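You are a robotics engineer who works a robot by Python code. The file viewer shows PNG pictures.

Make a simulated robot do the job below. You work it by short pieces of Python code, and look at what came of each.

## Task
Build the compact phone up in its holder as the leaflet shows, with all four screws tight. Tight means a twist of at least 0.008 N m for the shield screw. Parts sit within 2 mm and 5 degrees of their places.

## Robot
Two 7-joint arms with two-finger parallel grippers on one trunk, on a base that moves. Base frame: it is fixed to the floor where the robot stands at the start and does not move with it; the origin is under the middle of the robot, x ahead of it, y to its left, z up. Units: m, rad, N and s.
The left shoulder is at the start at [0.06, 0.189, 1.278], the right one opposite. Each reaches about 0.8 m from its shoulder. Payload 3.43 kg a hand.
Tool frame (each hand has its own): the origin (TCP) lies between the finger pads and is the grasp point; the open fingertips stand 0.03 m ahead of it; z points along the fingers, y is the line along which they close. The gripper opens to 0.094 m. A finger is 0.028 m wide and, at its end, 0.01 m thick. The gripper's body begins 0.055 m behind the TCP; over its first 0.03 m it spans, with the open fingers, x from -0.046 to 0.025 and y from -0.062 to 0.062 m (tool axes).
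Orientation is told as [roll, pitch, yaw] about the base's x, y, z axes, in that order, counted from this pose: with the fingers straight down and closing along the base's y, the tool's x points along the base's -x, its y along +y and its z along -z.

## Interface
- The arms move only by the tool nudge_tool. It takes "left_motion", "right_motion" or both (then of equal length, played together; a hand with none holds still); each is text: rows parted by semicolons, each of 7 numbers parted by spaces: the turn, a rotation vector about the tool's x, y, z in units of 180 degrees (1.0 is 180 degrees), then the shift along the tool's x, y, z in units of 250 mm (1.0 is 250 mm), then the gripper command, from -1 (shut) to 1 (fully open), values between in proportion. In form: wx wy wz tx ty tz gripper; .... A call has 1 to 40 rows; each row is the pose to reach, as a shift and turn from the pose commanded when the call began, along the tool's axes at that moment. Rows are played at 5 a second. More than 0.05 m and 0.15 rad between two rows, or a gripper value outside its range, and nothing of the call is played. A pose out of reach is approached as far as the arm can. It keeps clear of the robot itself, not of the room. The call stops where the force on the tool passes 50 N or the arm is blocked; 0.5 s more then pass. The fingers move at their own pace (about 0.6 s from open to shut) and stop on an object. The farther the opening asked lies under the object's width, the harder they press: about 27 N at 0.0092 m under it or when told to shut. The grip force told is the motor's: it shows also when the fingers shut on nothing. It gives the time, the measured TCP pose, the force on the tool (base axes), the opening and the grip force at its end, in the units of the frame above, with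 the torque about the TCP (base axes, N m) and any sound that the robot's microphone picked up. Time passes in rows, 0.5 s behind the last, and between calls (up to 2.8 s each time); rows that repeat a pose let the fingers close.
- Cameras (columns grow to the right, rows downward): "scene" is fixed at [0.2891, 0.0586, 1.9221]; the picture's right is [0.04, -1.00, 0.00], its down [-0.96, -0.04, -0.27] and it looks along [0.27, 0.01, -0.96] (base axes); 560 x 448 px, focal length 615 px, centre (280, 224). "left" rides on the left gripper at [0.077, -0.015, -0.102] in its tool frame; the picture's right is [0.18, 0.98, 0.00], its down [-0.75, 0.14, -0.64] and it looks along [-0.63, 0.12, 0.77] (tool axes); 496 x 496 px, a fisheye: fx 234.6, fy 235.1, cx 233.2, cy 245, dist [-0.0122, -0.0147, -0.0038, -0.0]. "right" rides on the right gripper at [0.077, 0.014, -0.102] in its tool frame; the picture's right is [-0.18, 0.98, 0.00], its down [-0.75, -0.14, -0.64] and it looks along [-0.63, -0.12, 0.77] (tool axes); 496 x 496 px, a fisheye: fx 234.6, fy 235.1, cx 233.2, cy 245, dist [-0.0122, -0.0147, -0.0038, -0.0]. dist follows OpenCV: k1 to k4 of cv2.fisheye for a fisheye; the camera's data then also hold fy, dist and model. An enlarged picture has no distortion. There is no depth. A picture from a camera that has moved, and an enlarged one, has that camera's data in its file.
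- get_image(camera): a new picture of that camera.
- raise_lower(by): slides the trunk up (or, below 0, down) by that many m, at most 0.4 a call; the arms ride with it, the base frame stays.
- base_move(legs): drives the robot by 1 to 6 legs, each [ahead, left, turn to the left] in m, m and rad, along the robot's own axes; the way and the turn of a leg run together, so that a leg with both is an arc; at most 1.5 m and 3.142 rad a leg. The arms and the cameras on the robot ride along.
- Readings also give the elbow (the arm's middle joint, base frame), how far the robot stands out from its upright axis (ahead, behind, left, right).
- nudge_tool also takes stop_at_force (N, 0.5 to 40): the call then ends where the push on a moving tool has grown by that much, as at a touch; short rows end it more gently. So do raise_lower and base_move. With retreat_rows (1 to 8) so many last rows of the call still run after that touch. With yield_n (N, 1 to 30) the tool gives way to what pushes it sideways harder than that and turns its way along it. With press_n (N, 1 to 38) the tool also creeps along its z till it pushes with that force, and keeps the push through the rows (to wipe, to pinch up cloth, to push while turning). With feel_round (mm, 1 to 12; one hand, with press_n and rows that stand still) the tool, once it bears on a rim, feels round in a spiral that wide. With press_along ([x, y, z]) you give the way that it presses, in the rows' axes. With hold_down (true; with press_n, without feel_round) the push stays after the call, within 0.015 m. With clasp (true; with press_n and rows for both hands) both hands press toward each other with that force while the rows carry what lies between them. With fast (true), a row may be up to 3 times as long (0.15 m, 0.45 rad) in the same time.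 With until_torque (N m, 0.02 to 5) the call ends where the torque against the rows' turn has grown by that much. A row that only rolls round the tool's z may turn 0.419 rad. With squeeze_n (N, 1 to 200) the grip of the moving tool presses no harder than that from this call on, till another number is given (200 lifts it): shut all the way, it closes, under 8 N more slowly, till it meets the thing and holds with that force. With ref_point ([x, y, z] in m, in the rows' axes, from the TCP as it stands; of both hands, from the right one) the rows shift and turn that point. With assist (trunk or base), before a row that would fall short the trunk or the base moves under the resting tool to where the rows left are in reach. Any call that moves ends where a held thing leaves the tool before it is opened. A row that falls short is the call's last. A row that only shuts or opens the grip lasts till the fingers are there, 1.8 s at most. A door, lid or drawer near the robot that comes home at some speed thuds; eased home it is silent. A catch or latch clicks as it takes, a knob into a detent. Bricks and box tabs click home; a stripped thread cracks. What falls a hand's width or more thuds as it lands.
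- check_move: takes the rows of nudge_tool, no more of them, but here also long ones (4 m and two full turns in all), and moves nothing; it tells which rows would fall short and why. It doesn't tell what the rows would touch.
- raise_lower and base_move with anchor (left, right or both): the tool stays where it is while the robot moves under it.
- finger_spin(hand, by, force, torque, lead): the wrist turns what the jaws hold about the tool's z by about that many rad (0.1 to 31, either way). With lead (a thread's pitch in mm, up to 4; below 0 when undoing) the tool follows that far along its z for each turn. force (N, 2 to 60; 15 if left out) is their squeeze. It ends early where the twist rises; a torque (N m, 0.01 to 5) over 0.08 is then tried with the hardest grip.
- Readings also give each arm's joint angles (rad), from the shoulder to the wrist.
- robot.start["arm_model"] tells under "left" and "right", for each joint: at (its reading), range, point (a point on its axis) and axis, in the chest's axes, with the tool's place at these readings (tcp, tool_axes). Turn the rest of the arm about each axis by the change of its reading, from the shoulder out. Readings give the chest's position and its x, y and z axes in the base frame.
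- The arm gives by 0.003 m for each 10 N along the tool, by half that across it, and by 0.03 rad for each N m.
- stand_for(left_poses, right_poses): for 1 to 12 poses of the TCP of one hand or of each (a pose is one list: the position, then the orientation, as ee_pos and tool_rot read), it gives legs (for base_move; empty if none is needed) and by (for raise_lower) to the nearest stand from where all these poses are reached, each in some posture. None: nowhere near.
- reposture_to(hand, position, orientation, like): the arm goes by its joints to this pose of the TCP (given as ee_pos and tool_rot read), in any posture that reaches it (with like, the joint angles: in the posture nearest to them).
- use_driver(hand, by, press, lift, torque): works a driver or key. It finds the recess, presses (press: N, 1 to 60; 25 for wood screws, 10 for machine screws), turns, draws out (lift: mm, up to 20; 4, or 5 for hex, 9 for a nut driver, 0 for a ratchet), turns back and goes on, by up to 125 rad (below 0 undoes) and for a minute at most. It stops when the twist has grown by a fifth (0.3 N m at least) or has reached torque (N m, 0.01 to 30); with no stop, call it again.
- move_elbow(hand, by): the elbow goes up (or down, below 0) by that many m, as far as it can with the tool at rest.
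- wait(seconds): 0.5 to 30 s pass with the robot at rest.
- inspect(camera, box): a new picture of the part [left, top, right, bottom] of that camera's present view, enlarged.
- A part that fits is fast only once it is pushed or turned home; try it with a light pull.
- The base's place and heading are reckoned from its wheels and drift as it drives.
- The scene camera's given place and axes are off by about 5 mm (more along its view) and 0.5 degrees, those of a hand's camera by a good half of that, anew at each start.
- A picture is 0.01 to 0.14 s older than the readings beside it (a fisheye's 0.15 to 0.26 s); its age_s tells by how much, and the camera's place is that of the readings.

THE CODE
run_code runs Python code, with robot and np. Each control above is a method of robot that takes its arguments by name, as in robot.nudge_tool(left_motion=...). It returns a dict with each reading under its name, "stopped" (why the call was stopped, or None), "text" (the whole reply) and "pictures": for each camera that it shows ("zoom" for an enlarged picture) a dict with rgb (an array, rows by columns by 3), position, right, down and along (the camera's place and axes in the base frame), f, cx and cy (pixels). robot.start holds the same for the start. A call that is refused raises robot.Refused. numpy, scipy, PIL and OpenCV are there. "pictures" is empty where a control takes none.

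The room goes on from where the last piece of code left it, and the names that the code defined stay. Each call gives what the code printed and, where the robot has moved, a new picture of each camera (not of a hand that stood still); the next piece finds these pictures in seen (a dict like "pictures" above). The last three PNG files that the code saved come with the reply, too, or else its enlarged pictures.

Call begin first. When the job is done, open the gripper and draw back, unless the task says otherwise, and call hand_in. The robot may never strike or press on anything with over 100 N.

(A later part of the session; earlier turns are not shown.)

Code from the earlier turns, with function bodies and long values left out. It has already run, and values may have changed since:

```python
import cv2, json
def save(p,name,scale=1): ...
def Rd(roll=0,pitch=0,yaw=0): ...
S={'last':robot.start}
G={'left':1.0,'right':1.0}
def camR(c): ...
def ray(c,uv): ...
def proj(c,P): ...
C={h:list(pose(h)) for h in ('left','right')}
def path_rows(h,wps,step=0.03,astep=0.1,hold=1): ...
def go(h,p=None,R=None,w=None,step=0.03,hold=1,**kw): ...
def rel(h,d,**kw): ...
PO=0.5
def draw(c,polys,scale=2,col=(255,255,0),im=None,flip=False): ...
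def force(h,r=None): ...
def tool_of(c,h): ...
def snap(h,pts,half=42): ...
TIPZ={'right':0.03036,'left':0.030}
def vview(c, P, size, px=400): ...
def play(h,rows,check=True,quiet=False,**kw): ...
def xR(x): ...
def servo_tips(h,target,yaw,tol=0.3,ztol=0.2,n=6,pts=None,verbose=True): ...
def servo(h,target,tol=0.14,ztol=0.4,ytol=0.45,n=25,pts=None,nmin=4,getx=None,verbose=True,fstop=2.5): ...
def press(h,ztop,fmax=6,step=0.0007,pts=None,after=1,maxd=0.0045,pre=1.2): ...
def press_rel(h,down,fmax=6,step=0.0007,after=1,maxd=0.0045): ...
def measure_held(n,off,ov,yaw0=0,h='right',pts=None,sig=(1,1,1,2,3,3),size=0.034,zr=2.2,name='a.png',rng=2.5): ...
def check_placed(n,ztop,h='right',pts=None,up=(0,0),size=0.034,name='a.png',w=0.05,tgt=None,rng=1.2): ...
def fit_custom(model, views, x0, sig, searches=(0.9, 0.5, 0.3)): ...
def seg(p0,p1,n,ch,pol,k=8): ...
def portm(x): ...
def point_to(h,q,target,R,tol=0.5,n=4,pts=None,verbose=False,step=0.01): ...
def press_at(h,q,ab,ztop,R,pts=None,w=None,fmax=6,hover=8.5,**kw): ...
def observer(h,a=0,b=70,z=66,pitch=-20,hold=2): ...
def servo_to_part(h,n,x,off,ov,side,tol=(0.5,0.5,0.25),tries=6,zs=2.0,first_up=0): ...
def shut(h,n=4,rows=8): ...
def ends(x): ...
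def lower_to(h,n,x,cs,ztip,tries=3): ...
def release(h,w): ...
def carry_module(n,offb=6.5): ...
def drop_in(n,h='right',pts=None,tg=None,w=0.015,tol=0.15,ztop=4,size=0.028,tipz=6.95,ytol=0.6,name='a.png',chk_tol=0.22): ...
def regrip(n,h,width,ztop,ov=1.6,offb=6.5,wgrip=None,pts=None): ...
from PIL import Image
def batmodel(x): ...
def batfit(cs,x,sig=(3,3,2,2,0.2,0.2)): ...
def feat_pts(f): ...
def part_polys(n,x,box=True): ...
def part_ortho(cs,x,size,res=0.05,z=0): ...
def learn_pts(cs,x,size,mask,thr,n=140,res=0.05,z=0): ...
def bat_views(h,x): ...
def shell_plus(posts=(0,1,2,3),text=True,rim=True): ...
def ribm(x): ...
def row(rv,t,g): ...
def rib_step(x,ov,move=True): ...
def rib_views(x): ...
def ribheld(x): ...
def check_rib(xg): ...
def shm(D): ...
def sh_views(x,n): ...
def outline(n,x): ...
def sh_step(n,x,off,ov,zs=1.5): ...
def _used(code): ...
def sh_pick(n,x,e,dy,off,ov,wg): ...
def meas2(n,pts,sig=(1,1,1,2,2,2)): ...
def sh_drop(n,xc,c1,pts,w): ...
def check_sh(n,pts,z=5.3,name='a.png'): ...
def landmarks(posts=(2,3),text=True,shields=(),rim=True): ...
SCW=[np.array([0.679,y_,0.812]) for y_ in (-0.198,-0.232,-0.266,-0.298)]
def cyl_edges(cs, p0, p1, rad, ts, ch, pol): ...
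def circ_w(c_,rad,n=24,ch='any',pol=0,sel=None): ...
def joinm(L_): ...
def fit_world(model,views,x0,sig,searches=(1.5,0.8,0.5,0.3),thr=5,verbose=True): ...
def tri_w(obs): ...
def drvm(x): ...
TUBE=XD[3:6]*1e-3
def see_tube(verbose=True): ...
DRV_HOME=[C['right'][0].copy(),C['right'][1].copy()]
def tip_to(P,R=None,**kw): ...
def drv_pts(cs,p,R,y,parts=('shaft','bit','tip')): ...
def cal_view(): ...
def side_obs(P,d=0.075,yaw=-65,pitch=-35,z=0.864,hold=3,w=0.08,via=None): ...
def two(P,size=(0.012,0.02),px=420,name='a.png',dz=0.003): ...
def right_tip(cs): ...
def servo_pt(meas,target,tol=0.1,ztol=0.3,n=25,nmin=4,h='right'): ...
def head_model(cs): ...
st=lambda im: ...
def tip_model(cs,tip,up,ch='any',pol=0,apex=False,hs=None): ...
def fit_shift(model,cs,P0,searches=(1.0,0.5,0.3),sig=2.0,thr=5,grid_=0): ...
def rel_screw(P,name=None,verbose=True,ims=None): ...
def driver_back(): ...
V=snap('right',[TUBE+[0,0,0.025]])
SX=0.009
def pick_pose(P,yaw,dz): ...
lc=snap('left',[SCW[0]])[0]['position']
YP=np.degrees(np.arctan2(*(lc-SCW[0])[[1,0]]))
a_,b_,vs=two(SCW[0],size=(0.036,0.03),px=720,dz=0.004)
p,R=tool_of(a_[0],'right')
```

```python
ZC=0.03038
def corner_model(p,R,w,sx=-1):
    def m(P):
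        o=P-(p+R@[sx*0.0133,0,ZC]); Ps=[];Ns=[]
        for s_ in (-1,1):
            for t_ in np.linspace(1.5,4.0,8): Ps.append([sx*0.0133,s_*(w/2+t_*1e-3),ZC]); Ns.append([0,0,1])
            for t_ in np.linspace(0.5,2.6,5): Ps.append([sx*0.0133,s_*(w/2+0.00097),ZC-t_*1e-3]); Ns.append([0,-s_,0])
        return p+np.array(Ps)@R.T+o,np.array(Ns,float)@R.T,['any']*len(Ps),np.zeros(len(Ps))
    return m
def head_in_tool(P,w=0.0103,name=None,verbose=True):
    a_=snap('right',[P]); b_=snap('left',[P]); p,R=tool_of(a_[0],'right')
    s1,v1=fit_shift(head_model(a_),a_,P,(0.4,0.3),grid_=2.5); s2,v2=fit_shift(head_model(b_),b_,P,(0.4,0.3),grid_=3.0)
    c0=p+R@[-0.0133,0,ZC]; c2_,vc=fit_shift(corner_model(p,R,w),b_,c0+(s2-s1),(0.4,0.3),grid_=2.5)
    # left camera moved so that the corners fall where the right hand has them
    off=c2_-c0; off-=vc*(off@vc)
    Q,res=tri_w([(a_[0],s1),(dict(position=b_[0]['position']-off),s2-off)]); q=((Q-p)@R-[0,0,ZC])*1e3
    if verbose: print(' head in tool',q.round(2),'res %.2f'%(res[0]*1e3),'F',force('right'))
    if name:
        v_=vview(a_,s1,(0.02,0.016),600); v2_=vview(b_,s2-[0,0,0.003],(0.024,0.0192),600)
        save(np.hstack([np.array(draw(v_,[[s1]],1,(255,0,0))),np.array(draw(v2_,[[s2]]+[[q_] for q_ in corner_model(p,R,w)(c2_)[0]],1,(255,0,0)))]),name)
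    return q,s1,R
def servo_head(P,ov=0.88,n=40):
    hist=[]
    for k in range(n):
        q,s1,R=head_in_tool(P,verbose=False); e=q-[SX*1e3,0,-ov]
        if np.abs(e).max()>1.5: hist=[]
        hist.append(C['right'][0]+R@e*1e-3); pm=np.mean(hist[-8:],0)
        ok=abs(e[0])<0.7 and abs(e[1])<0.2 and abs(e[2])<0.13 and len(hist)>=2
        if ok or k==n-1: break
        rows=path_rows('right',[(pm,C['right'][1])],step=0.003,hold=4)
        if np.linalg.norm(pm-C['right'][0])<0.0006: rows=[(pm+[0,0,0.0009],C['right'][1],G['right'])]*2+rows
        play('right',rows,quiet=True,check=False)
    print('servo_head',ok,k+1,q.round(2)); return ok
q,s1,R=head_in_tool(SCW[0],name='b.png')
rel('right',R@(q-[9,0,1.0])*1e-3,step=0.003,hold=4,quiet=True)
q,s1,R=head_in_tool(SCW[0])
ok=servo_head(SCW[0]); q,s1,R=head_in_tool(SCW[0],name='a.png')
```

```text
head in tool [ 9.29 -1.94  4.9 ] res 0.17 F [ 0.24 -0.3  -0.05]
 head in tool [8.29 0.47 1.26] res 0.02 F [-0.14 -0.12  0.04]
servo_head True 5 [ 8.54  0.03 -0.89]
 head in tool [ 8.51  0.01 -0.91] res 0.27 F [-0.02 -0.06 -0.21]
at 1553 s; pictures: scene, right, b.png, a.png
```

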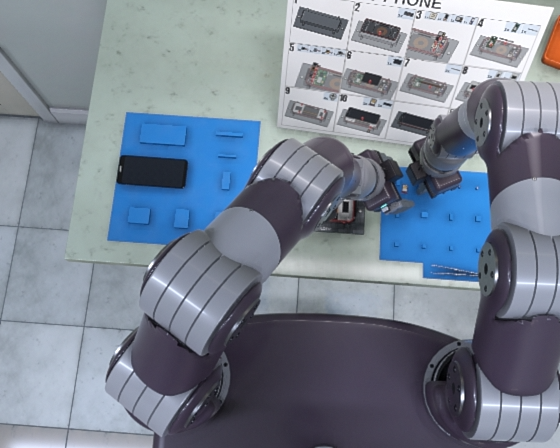

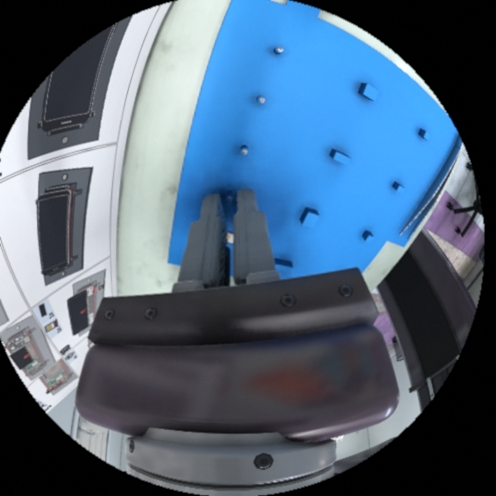

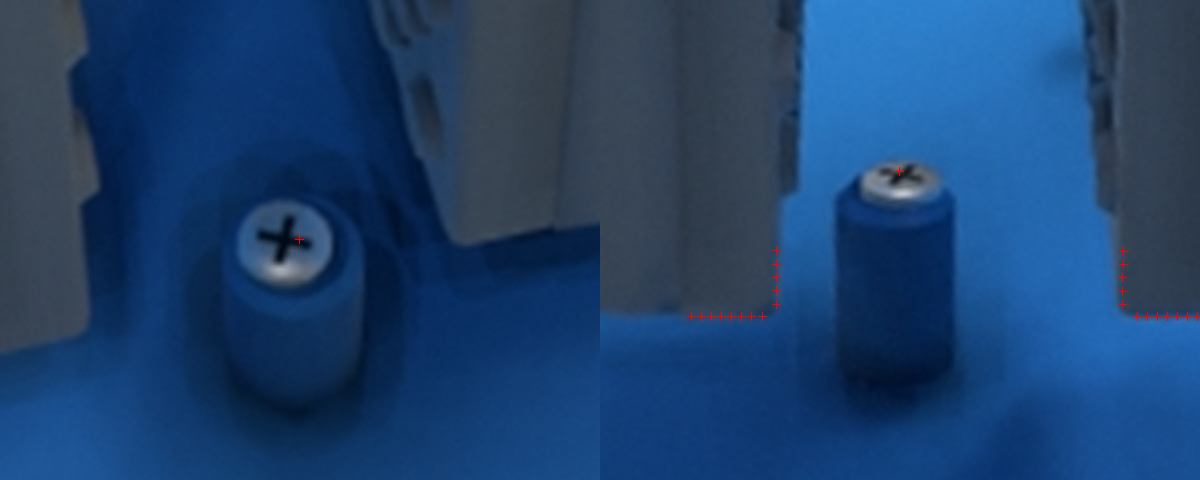

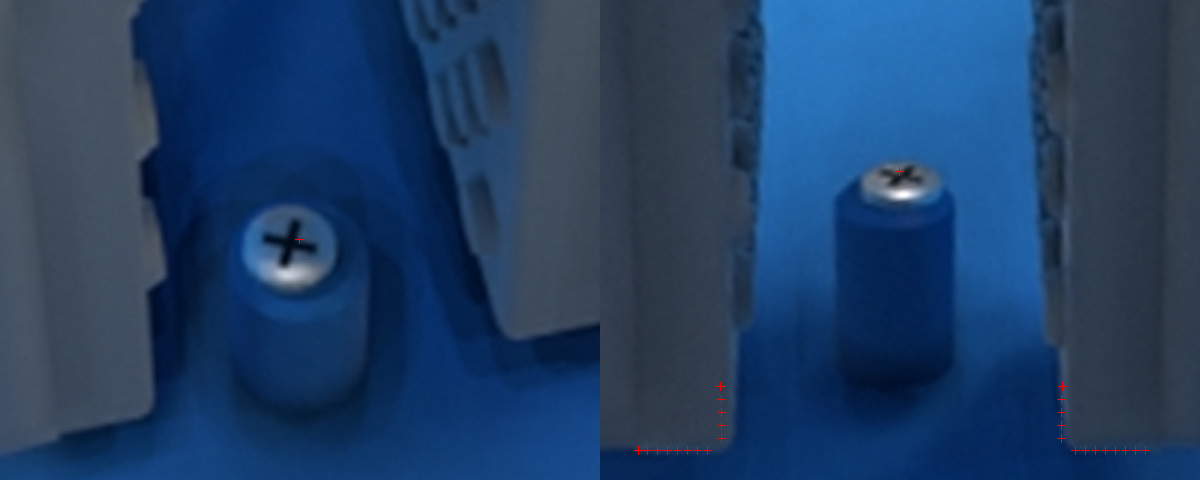

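```python
def cross_centre(cs,P,rng=2.5):
    res=0.04; n_=int((rng+2.5)/res); g_=(np.arange(-n_,n_+1))*res*1e-3
    Q=np.stack(np.meshgrid(g_,g_,indexing='ij')+[np.zeros((len(g_),len(g_)))] if isinstance(np.meshgrid(g_,g_),list) else list(np.meshgrid(g_,g_,indexing='ij'))+[np.zeros((len(g_),len(g_)))],-1)+P
    c_=cs[-1]; uv=np.float32(proj(c_,Q)); im=cv2.remap(np.float32(c_['rgb']),uv[...,0]-PO,uv[...,1]-PO,cv2.INTER_CUBIC)
    L_=np.log(im.mean(2)+10); k_=cv2.getStructuringElement(cv2.MORPH_ELLIPSE,(23,23))
    bh=cv2.morphologyEx(cv2.GaussianBlur(L_,(0,0),1.5),cv2.MORPH_BLACKHAT,k_)
    yy,xx=np.mgrid[-40:41,-40:41]*res; rr=np.hypot(xx,yy); K=np.float32((rr<0.9)/np.sum(rr<0.9)-((rr>1.1)&(rr<1.4))/np.sum((rr>1.1)&(rr<1.4)))
    sc_=cv2.filter2D(bh,-1,K); m_=int(rng/res); sub=sc_[n_-m_:n_+m_+1,n_-m_:n_+m_+1]; i,j=np.unravel_index(sub.argmax(),sub.shape); c0=np.array([i+n_-m_,j+n_-m_],float)
    I,J=np.mgrid[:len(g_),:len(g_)]
    for _ in range(4):
        w_=np.clip(bh-0.4*bh[int(c0[0])-5:int(c0[0])+6,int(c0[1])-5:int(c0[1])+6].max(),0,None)*(np.hypot(I-c0[0],J-c0[1])*res<1.15); c0=np.array([(w_*I).sum(),(w_*J).sum()])/w_.sum()
    return P+np.r_[(c0-n_)*res*1e-3,0]
def corner_model(p,R,w,sx=-1,ch='blue',pol=1):
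    def m(P):
        o=P-(p+R@[sx*0.0133,0,ZC]); Ps=[];Ns=[]
        for s_ in (-1,1):
            for t_ in np.linspace(1.5,4.0,8): Ps.append([sx*0.0133,s_*(w/2+t_*1e-3),ZC]); Ns.append([0,0,1])
            for t_ in np.linspace(0.5,2.6,6): Ps.append([sx*0.0133,s_*(w/2+0.00092),ZC-t_*1e-3]); Ns.append([0,-s_,0])
        return p+np.array(Ps)@R.T+o,np.array(Ns,float)@R.T,[ch]*len(Ps),np.full(len(Ps),pol)
    return m
def head_in_tool(P,w=None,name=None,verbose=True):
    w=S['last']['right_gripper_width'] if w is None else w
    a_=snap('right',[P]); b_=snap('left',[P]); p,R=tool_of(a_[0],'right')
    s1=cross_centre(a_,P); s2,v2=fit_shift(head_model(b_),b_,P,(0.4,0.3),grid_=3.0)
    c0=p+R@[-0.0133,0,ZC]; c2_,vc=fit_shift(corner_model(p,R,w),b_,c0+(s2-s1),(0.4,0.3),grid_=2.5,thr=4)
    off=c2_-c0; off-=vc*(off@vc)
    Q,res=tri_w([(a_[0],s1),(dict(position=b_[0]['position']-off),s2-off)]); q=((Q-p)@R-[0,0,ZC])*1e3
    if verbose: print(' head in tool',q.round(2),'res %.2f'%(res[0]*1e3),'F',force('right'))
    if name:
        v_=vview(a_,s1,(0.02,0.016),600); v2_=vview(b_,s2-[0,0,0.003],(0.024,0.0192),600)
        save(np.hstack([np.array(draw(v_,[[s1]],1,(255,0,0))),np.array(draw(v2_,[[s2]]+[[q_] for q_ in corner_model(p,R,w)(c2_)[0]],1,(255,0,0)))]),name)
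    return q,s1,R
q,s1,R=head_in_tool(SCW[0],name='a.png')
```

```text
head in tool [ 8.51  0.02 -0.83] res 0.06 F [-0.02 -0.06 -0.21]
at 1553 s; pictures: a.png
```

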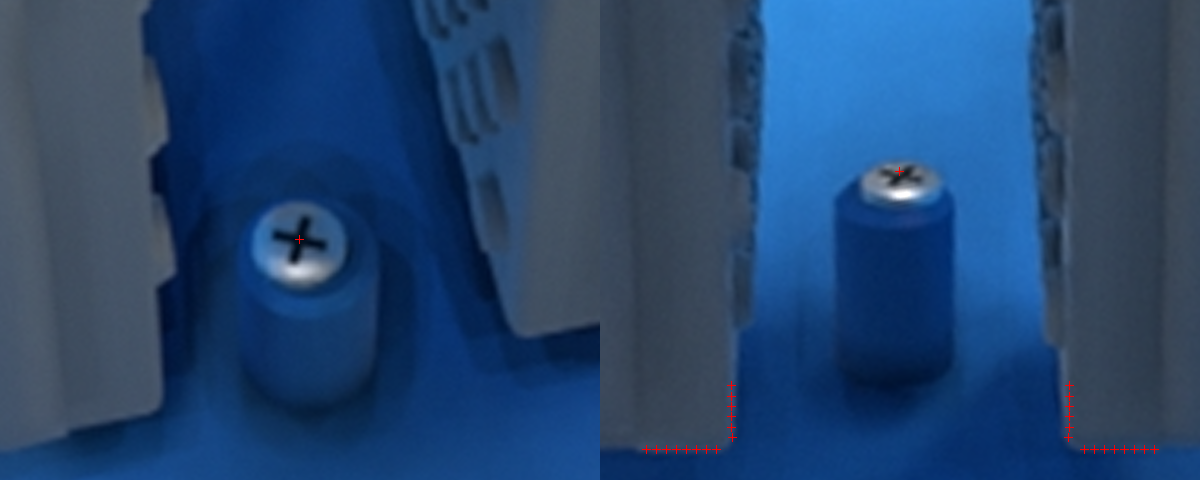

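```python
shut('right',4,10)
a_,b_,vs=two(SCW[0],size=(0.016,0.02),px=500,dz=0.0)
```

```text
right at [ 0.6763 -0.1902  0.8411] [  0.    0.  115.1] err [ 0.2 -0.6 -0.7] [0.  0.2 0.1] F [0.32, -0.69, 0.09] w 0.0047 gf 2.1
at 1556 s; pictures: scene, right, a.png
```

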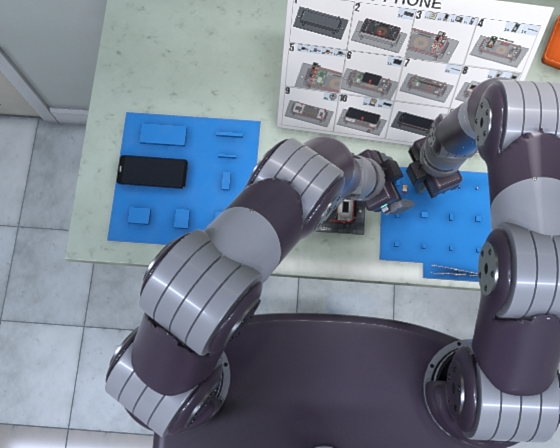

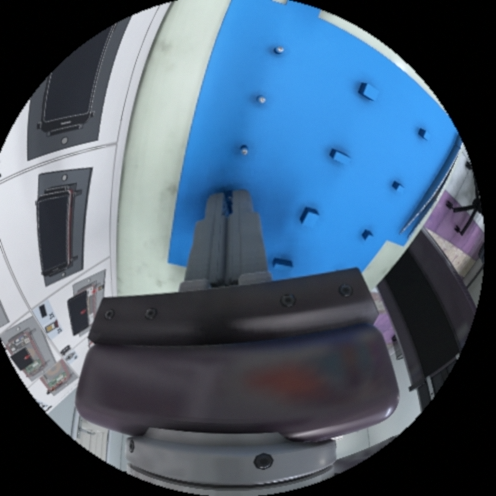

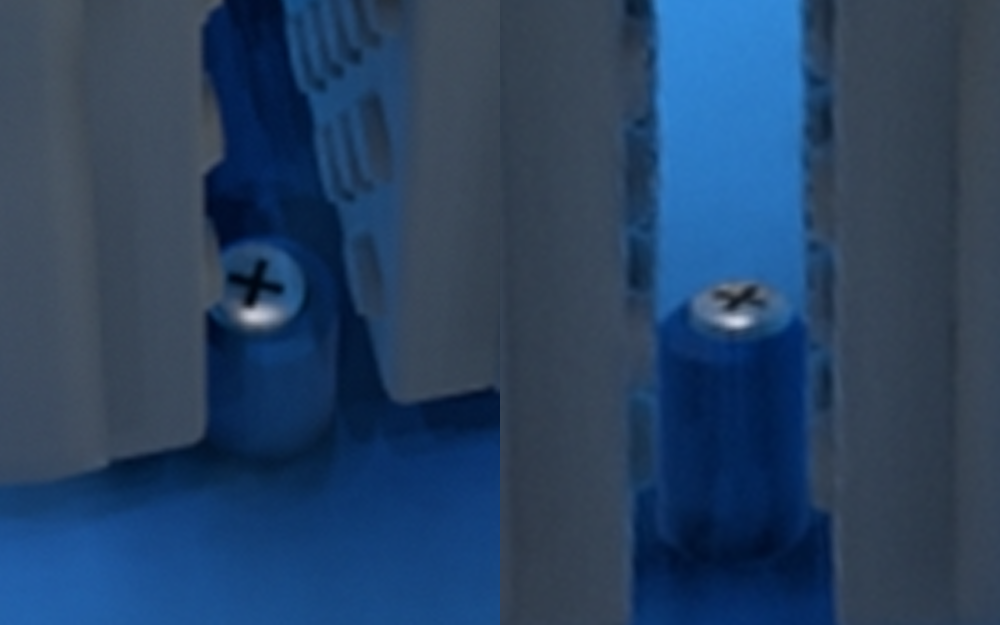

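```python
r=shut('right',4,5)
if r['right_gripper_width']>0.004:
    release('right',0.0105)
    q,s1,R=head_in_tool(SCW[0])
    ok=servo_head(SCW[0],ov=0.52); q,s1,R=head_in_tool(SCW[0])
    if ok: shut('right',4,12)
a_,b_,vs=two(SCW[0],size=(0.016,0.02),px=500,dz=0.0)
```

```text
right at [ 0.6763 -0.1902  0.8411] [  0.    0.  115.1] err [ 0.2 -0.6 -0.7] [0.  0.2 0.1] F [0.82, -1.33, 0.12] w 0.0047 gf 3.3
right at [ 0.6763 -0.1902  0.8411] [  0.    0.  115.1] err [ 0.1 -0.2 -0.7] [0.1 0.3 0.1] F [0.06, -0.28, -0.05] w 0.0107 gf 0.1
 head in tool [ 8.96  0.34 -0.93] res 0.15 F [ 0.06 -0.28 -0.05]
servo_head True 5 [ 9.47 -0.08 -0.47]
 head in tool [ 9.46 -0.09 -0.44] res 0.12 F [ 0.07  0.23 -0.12]
right at [ 0.6761 -0.1903  0.8412] [  0.    0.  115.1] err [-1.3  0.3  0.5] [ 0.  -0.1  0. ] F [-0.49, -0.22, 2.02] w 0.0 gf 10.0
at 1568 s; pictures: scene, right, a.png
```

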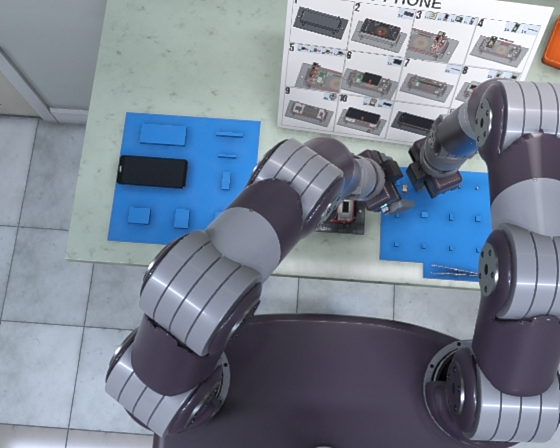

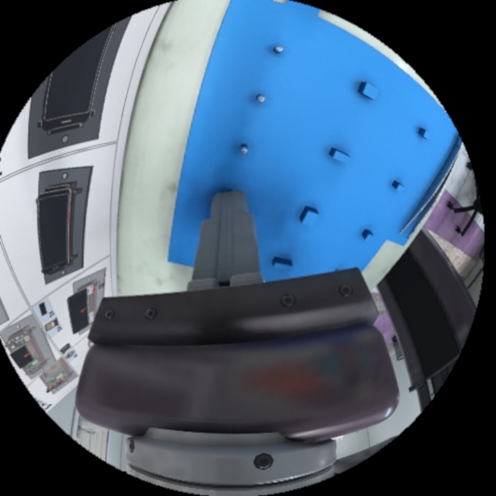

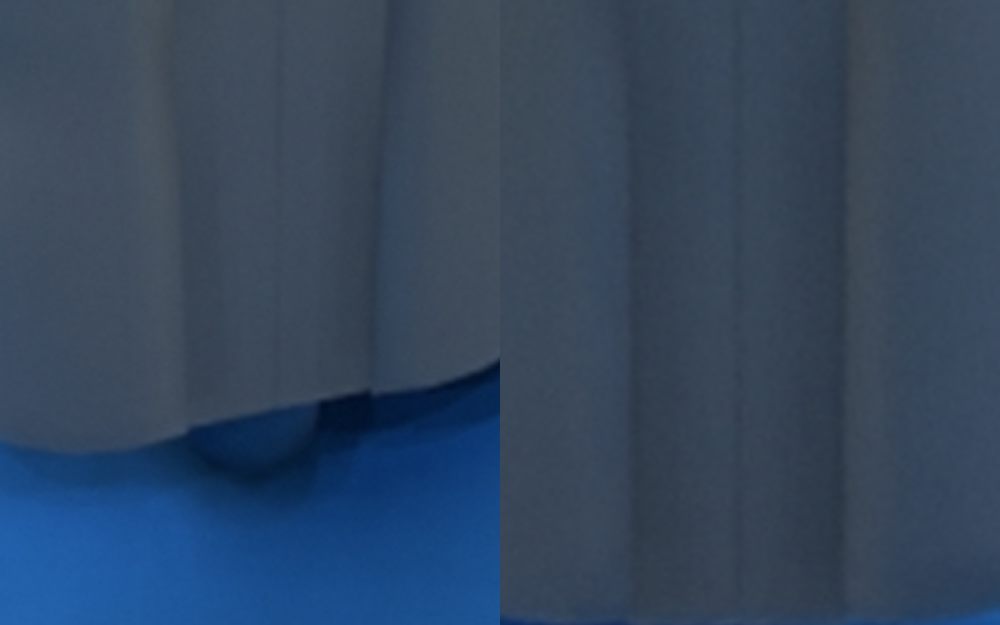

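```python
def hand_state(w):
    a_=snap('right',[SCW[1]]); b_=snap('left',[SCW[0]]); p,R=tool_of(a_[0],'right')
    s=cross_centre(a_,SCW[1]); c0=p+R@[-0.0133,0,ZC]
    def m(P):
        Ps=np.array([[-0.0133,s_*(w/2+t_*1e-3),ZC] for s_ in (-1,1) for t_ in np.linspace(1.5,4.0,8)]); return P+(Ps-[-0.0133,0,ZC])@R.T,np.tile(R[:,2],(16,1)),['blue']*16,np.ones(16)
    c2_,vc=fit_shift(m,b_,c0,(1.5,0.8,0.4,0.3),thr=4)
    e2=np.cross(vc,np.cross(vc,[0,0,1.])); e2/=np.linalg.norm(e2)
    return dict(s=(s-p)@R,v=(s-a_[0]['position'])@R/np.linalg.norm(s-a_[0]['position']),uv=proj(b_[0],c2_),c=c2_-b_[0]['position'],e2=e2,R=R,b=b_,cam=camR(b_[0]))
h1=hand_state(-0.0018); print(force('right'))
rel('right',[0,0,0.003],step=0.001,hold=2,quiet=True,check=False); release('right',0.0105)
q,s1,R=head_in_tool(SCW[0],name='a.png'); h2=hand_state(0.0105)
# displacement d of the hand (tool axes) from state 1 to state 2
Pm=np.eye(3)-np.outer(h1['v'],h1['v']); c1_=h2['cam']@h1['cam'].T@h1['c']
A_=np.vstack([Pm,(h1['e2']@h1['R'])[None]]); y_=np.r_[Pm@(h1['s']-h2['s']),h1['e2']@(h2['c']-c1_)]
dd=np.linalg.lstsq(A_,y_,rcond=None)[0]*1e3; print('hand moved',dd,'-> head in tool while resting on it',q+dd)
```

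```text
[-0.49 -0.22  2.02]
right at [ 0.6761 -0.1903  0.8442] [  0.    0.  115.1] err [-0.6 -0.7 -0.4] [ 0.1 -0.1  0. ] F [-0.18, -0.08, -0.13] w 0.0109 gf 0.0
 head in tool [8.83 0.25 1.79] res 0.00 F [-0.18 -0.08 -0.13]
hand moved [ 0.931  -0.2971 -3.8017] -> head in tool while resting on it [ 9.7645 -0.0477 -2.0116]
at 1570 s; pictures: scene, right, a.png
```

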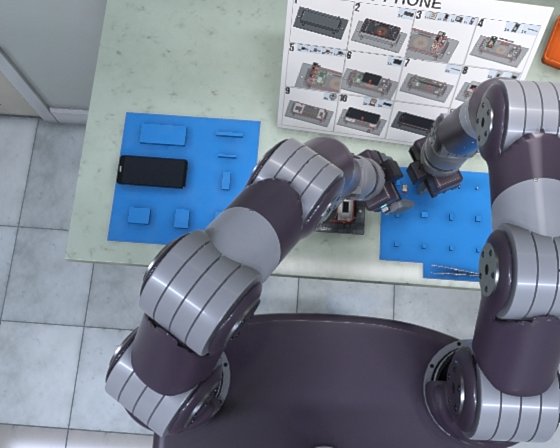

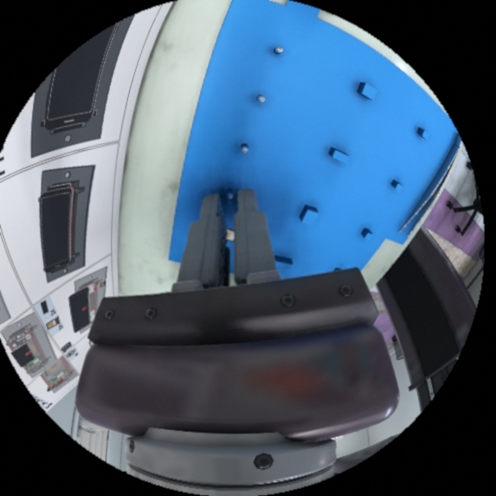

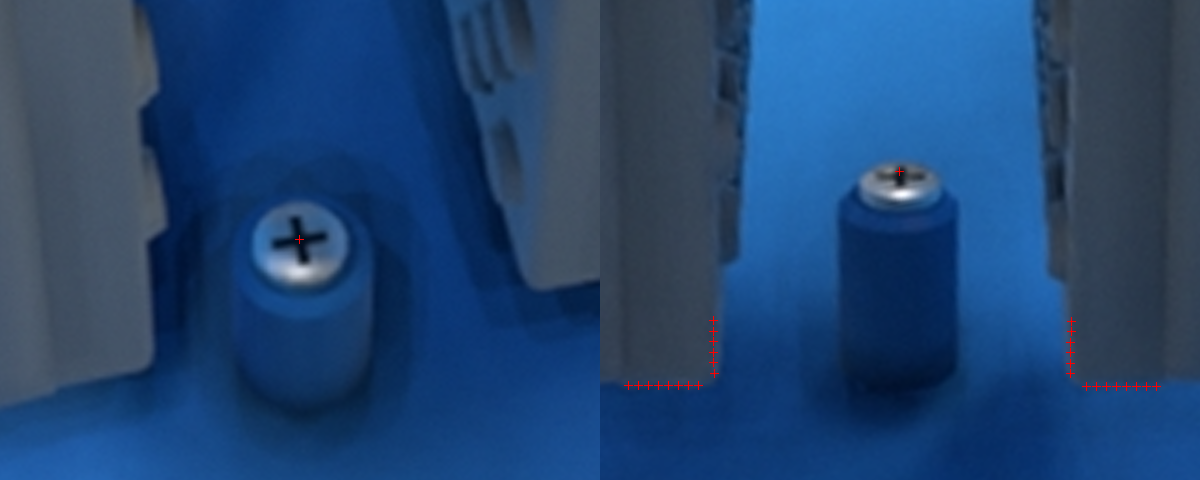

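```python
def servo_head(P,ov=0.88,n=60,zt=0.13,yt=0.2):
    hist=[]
    for k in range(n):
        q,s1,R=head_in_tool(P,verbose=False); e=q-[SX*1e3,0,-ov]
        if np.abs(e).max()>1.5: hist=[]
        hist.append(C['right'][0]+R@e*1e-3); pm=np.mean(hist[-10:],0)
        ok=abs(e[0])<0.9 and abs(e[1])<yt and abs(e[2])<zt and len(hist)>=2
        if ok or k==n-1: break
        rows=path_rows('right',[(pm,C['right'][1])],step=0.003,hold=4)
        if np.linalg.norm(pm-C['right'][0])<0.0006: rows=[(pm+[0,0,0.0012],C['right'][1],G['right'])]*2+rows
        play('right',rows,quiet=True,check=False)
    print('servo_head',ok,k+1,q.round(2)); return ok
ok=servo_head(SCW[0],ov=0.68,zt=0.07); q,s1,R=head_in_tool(SCW[0])
if ok:
    r=shut('right',3,8); r=shut('right',3,5)
a_,b_,vs=two(SCW[0],size=(0.016,0.02),px=500,dz=0.0)
```

```text
servo_head True 26 [ 8.54  0.14 -0.7 ]
 head in tool [ 8.53  0.15 -0.68] res 0.12 F [ 0.    0.04 -0.12]
right at [ 0.6767 -0.1904  0.8416] [  0.    0.  115.1] err [-1.  -0.7 -0.7] [-0.  -0.1  0.2] F [0.51, 0.23, 0.38] w 0.0029 gf 4.6
right at [ 0.6767 -0.1904  0.8416] [  0.    0.  115.1] err [-1.  -0.7 -0.7] [-0.  -0.1  0.2] F [1.47, 0.61, 0.02] w 0.0029 gf 4.0
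at 1611 s; pictures: scene, right, a.png
```

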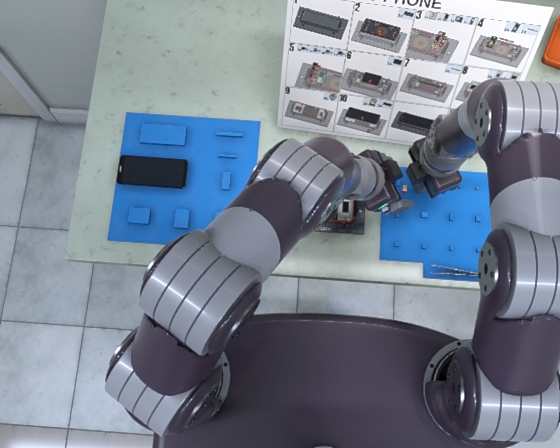

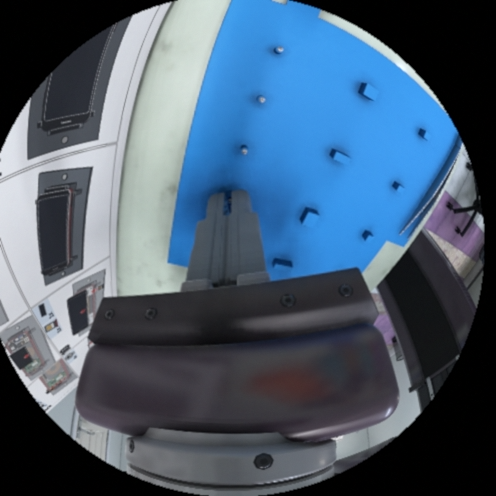

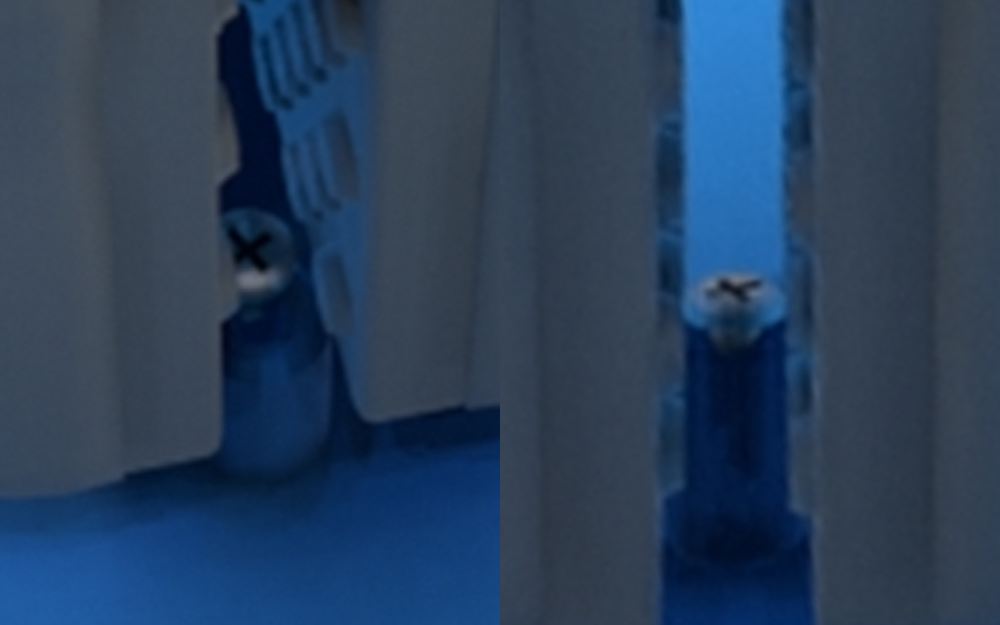

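```python
rel('right',[0,0,0.003],step=0.001,hold=1,quiet=True,check=False); rel('right',[0,0,0.017],step=0.003,hold=4,check=False)
p,R=C['right']; Ph=p+R@[0.008,0,0.029]
a_,b_,vs=two(Ph,size=(0.012,0.014),px=600,dz=0.0)
```

```text
NOTE ['stopped in row 4 (right hand): the held thing left the tool; the commanded pose is now the measured one']
resync stopped in row 4 (right hand): the held thing left the tool; the commanded pose is now the measured one
right t=1612.2 p [ 0.6745 -0.1909  0.8431] rpy [  0.06   0.06 115.11] F [-0.4, 0.3, 0.1] w 0.0 gf 21.7 stopped stopped in row 4 (right hand): the held thing left the tool; the commanded pose is now the measured one
right at [ 0.6745 -0.1909  0.8601] [  0.1   0.1 115.1] err [ 0.3  0.2 -0.9] [0. 0. 0.] F [0.05, 0.01, -0.02] w 0.0 gf 21.6
at 1616 s; pictures: scene, right, a.png
```

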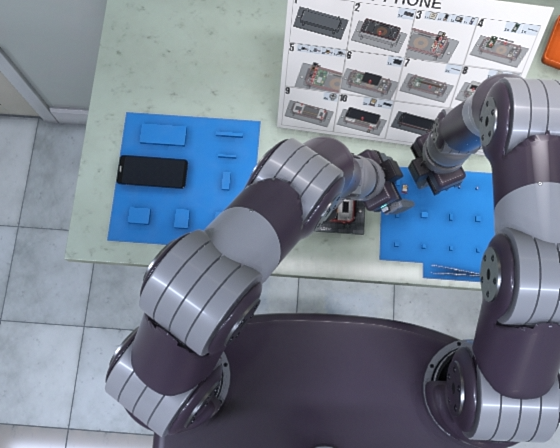

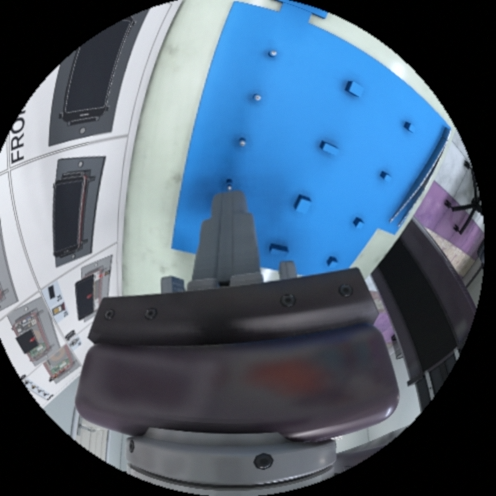

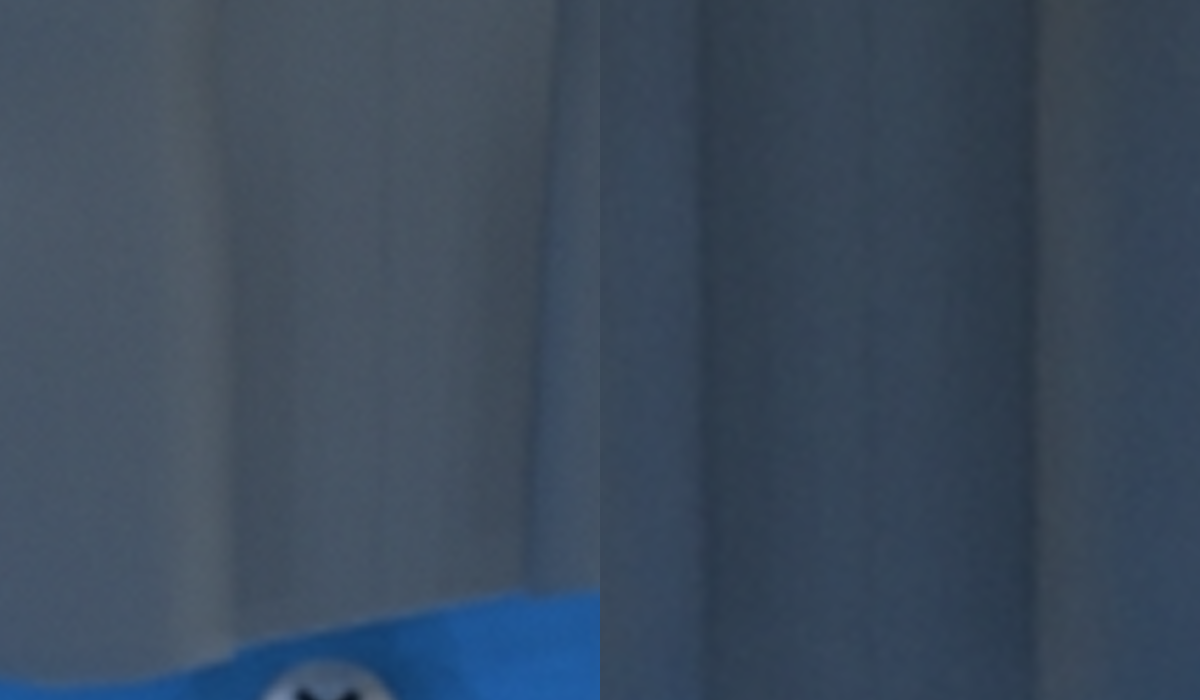

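```python
release('right',0.03)
a_,b_,vs=two(SCW[0],size=(0.012,0.014),px=600,dz=-0.001)
```

```text
right at [ 0.6745 -0.1909  0.8601] [  0.1   0.1 115.1] err [-0.2 -0.6 -0.4] [0. 0. 0.] F [-0.12, 0.03, 0.16] w 0.03 gf 0.1
at 1623 s; pictures: scene, right, a.png
```

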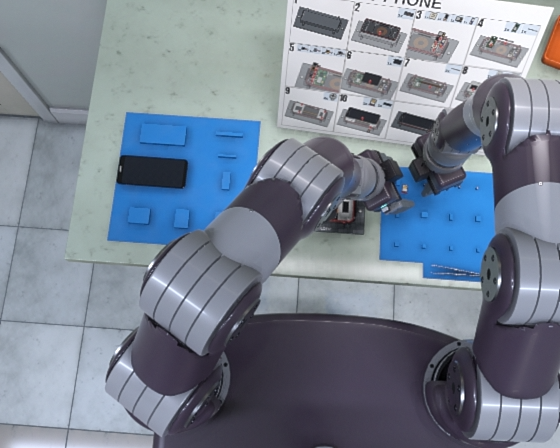

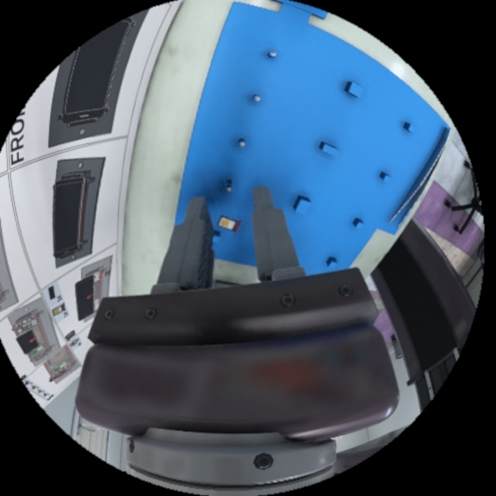

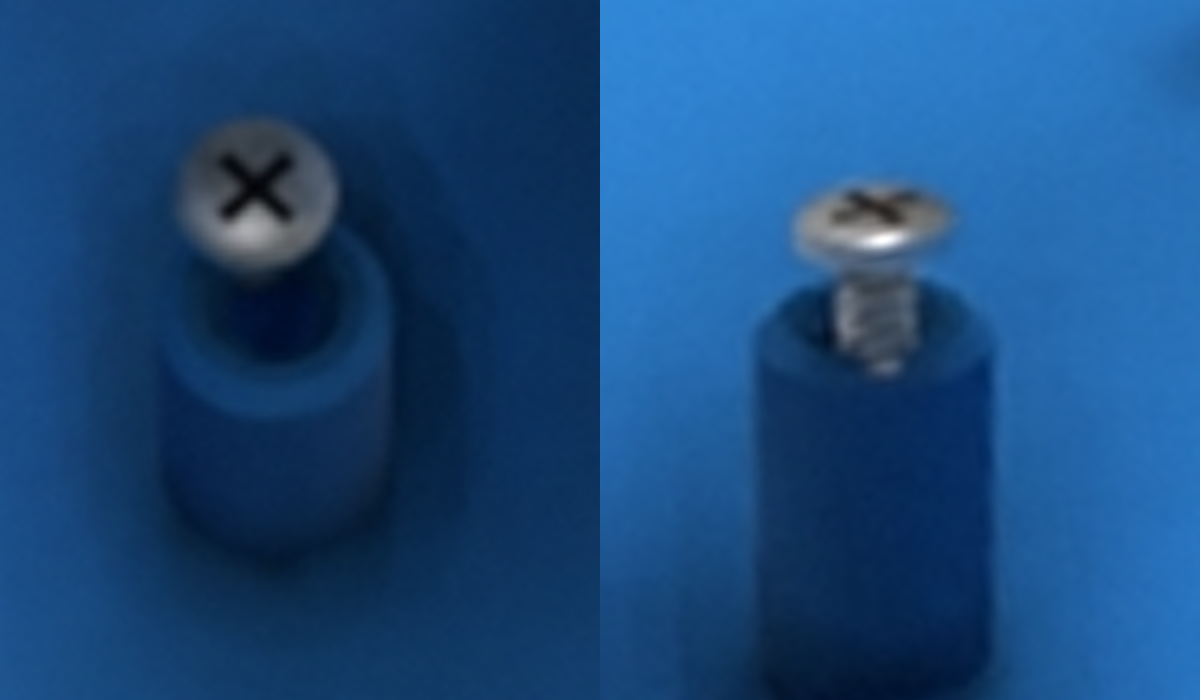

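```python
Ps=SCW[0]+np.array([-0.0007,0.0016,0.0024])
go('right',*pick_pose(Ps,YP,0.004),w=0.0105,hold=4,step=0.004,quiet=True)
q,s1,R=head_in_tool(Ps,name='b.png')
assert 2<q[2]<6 and abs(q[1])<2.5
ok=servo_head(Ps,ov=1.35,zt=0.15,yt=0.15); q,s1,R=head_in_tool(Ps,name='c.png')
if ok:
    r=shut('right',5,10)
a_,b_,vs=two(Ps,size=(0.012,0.014),px=500,dz=-0.001)
```

```text
head in tool [ 7.9  -0.66  3.92] res 0.11 F [ 0.1  -0.41 -0.28]
servo_head True 27 [ 9.87  0.12 -1.4 ]
 head in tool [ 9.86  0.12 -1.38] res 0.08 F [-0.08  0.07 -0.19]
right at [ 0.6746 -0.189   0.8429] [  0.    0.  115.1] err [1.1 0.5 0.6] [ 0.1  0.1 -0.1] F [-0.58, -0.33, 0.74] w 0.0 gf 26.3
at 1667 s; pictures: scene, right, b.png, c.png, a.png
```

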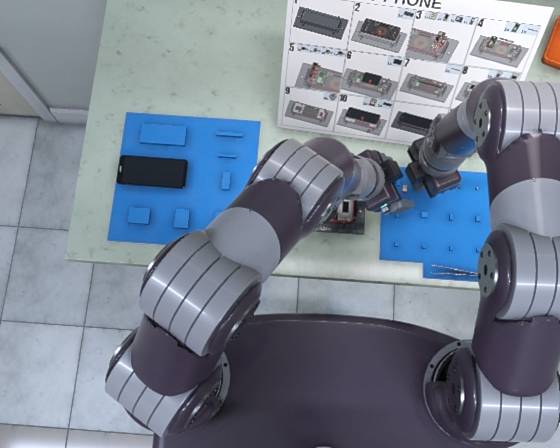

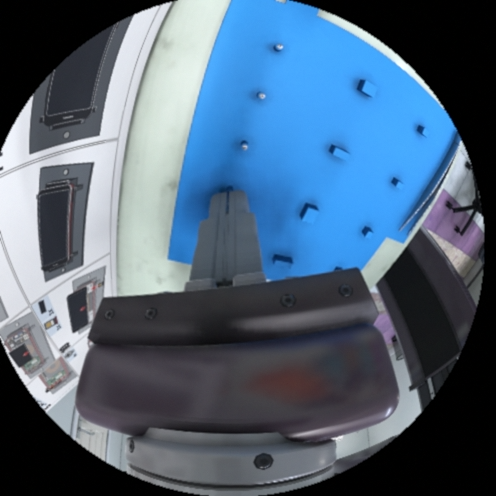

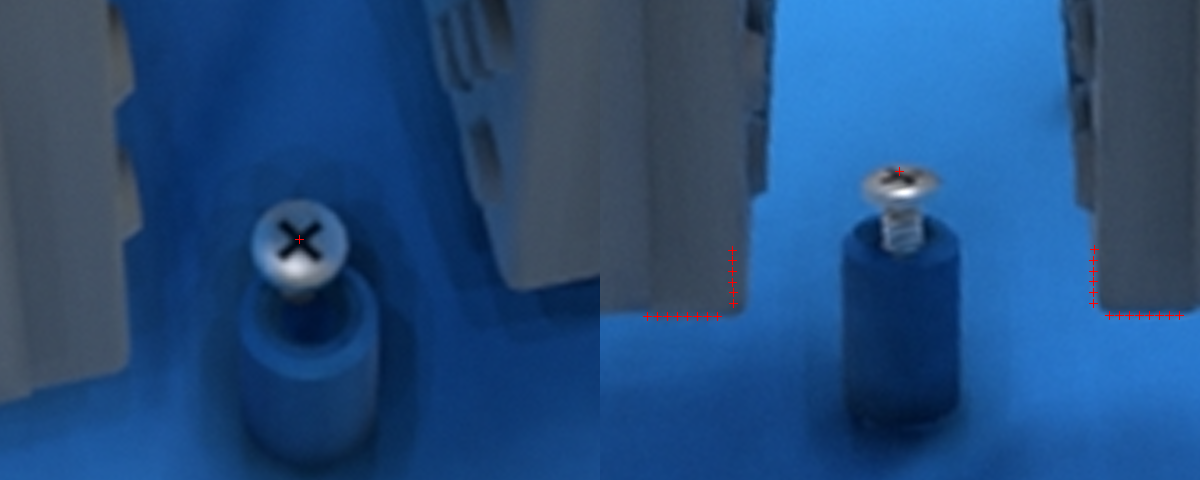

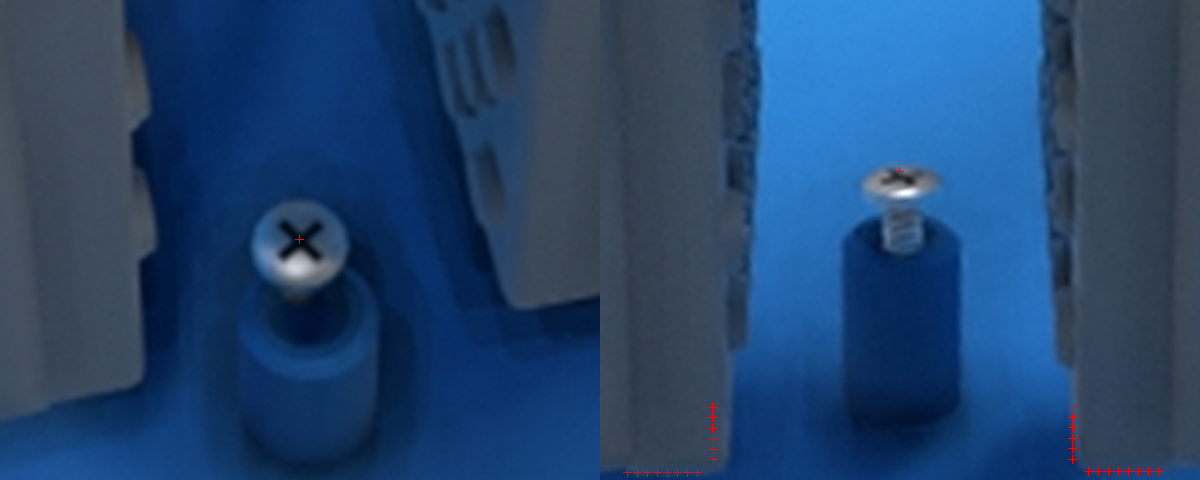

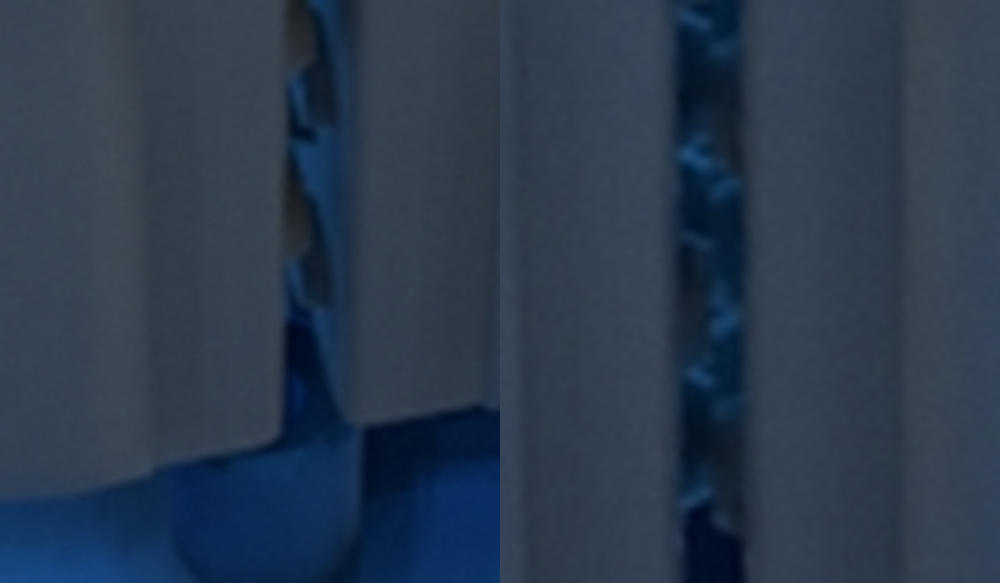

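```python
r=rel('right',[0,0,0.003],step=0.001,hold=2,check=False)
if not r['stopped']: rel('right',[0,0,0.017],step=0.003,hold=4,check=False)
a_,b_,vs=two(SCW[0],size=(0.024,0.03),px=600,dz=0.004)
```

```text
right at [ 0.6746 -0.189   0.8459] [  0.    0.  115.1] err [ 0.4  0.1 -1.8] [ 0.1  0.1 -0.1] F [-0.29, 0.04, 0.03] w 0.0 gf 26.8
right at [ 0.6746 -0.189   0.8629] [  0.    0.  115.1] err [ 1.8 -0.  -2. ] [ 0.1  0.1 -0.1] F [-0.08, 0.08, 0.08] w 0.0 gf 26.8
at 1670 s; pictures: scene, right, a.png
```

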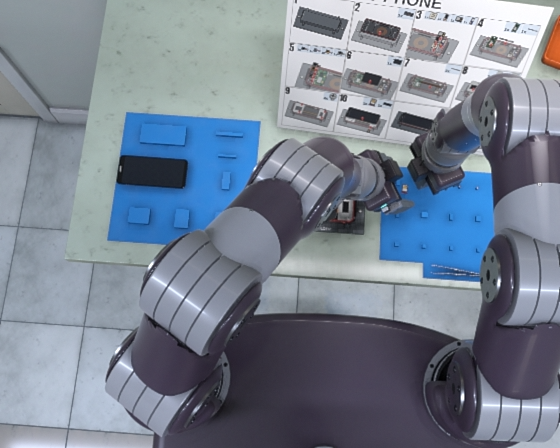

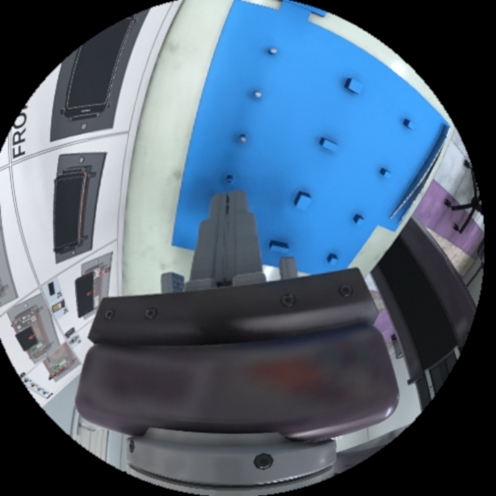

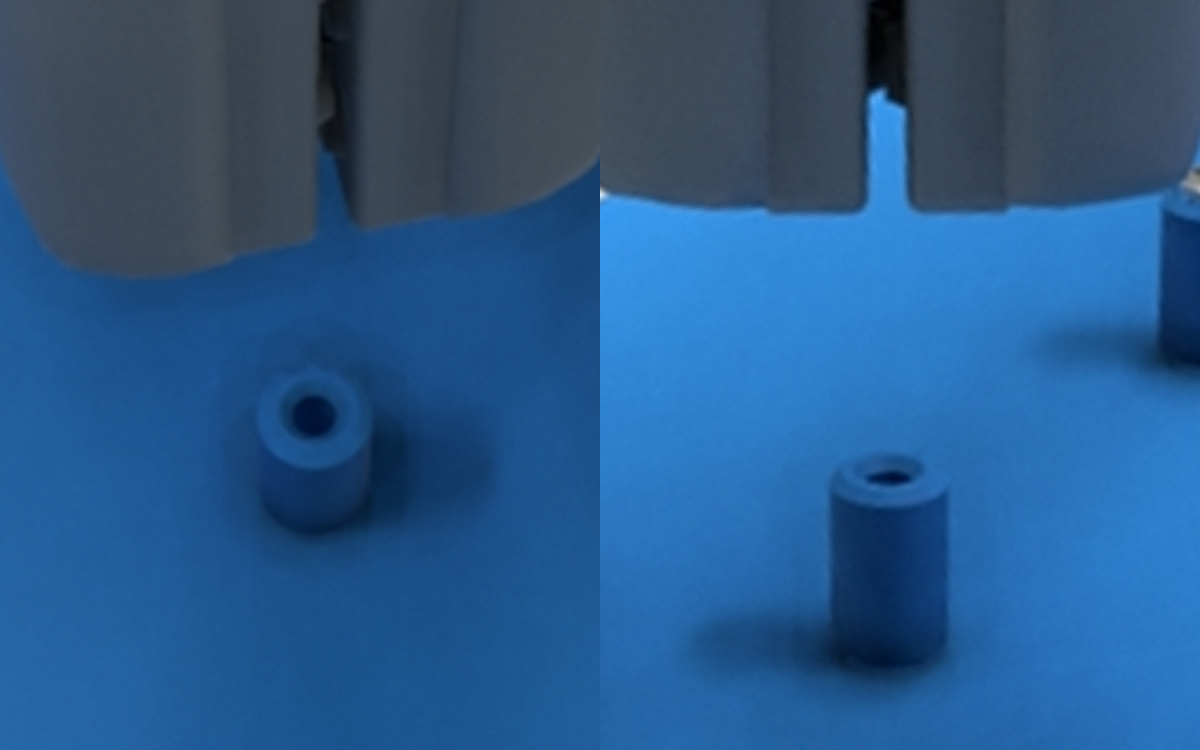

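```python
Rv=Rd(0,-35,YP); Pv=np.array([0.672,-0.185,0.872])
go('right',[0.6746,-0.195,0.895],step=0.01,hold=0,quiet=True)
go('right',Pv-Rv@[0.005,0,ZC],Rv,step=0.01,hold=4); print(S['last']['right_joint angles'])
b_=snap('left',[Pv]); a_=snap('right',[Pv])
save(np.hstack([vview(b_,Pv,(0.02,0.024),700)['rgb'],vview(a_,Pv,(0.02,0.024),700)['rgb']]),'a.png')
```

```text
right at [ 0.6776 -0.1971  0.8998] [  0.  -35.  115.1] err [ 0.8 -0.  -0.4] [ 0.  -0.  -0.1] F [0.46, 0.28, 0.41] w 0.0 gf 27.0
[0.262, 0.901, 0.49, 1.285, 0.564, 0.965, -2.714]
at 1673 s; pictures: scene, right, a.png
```

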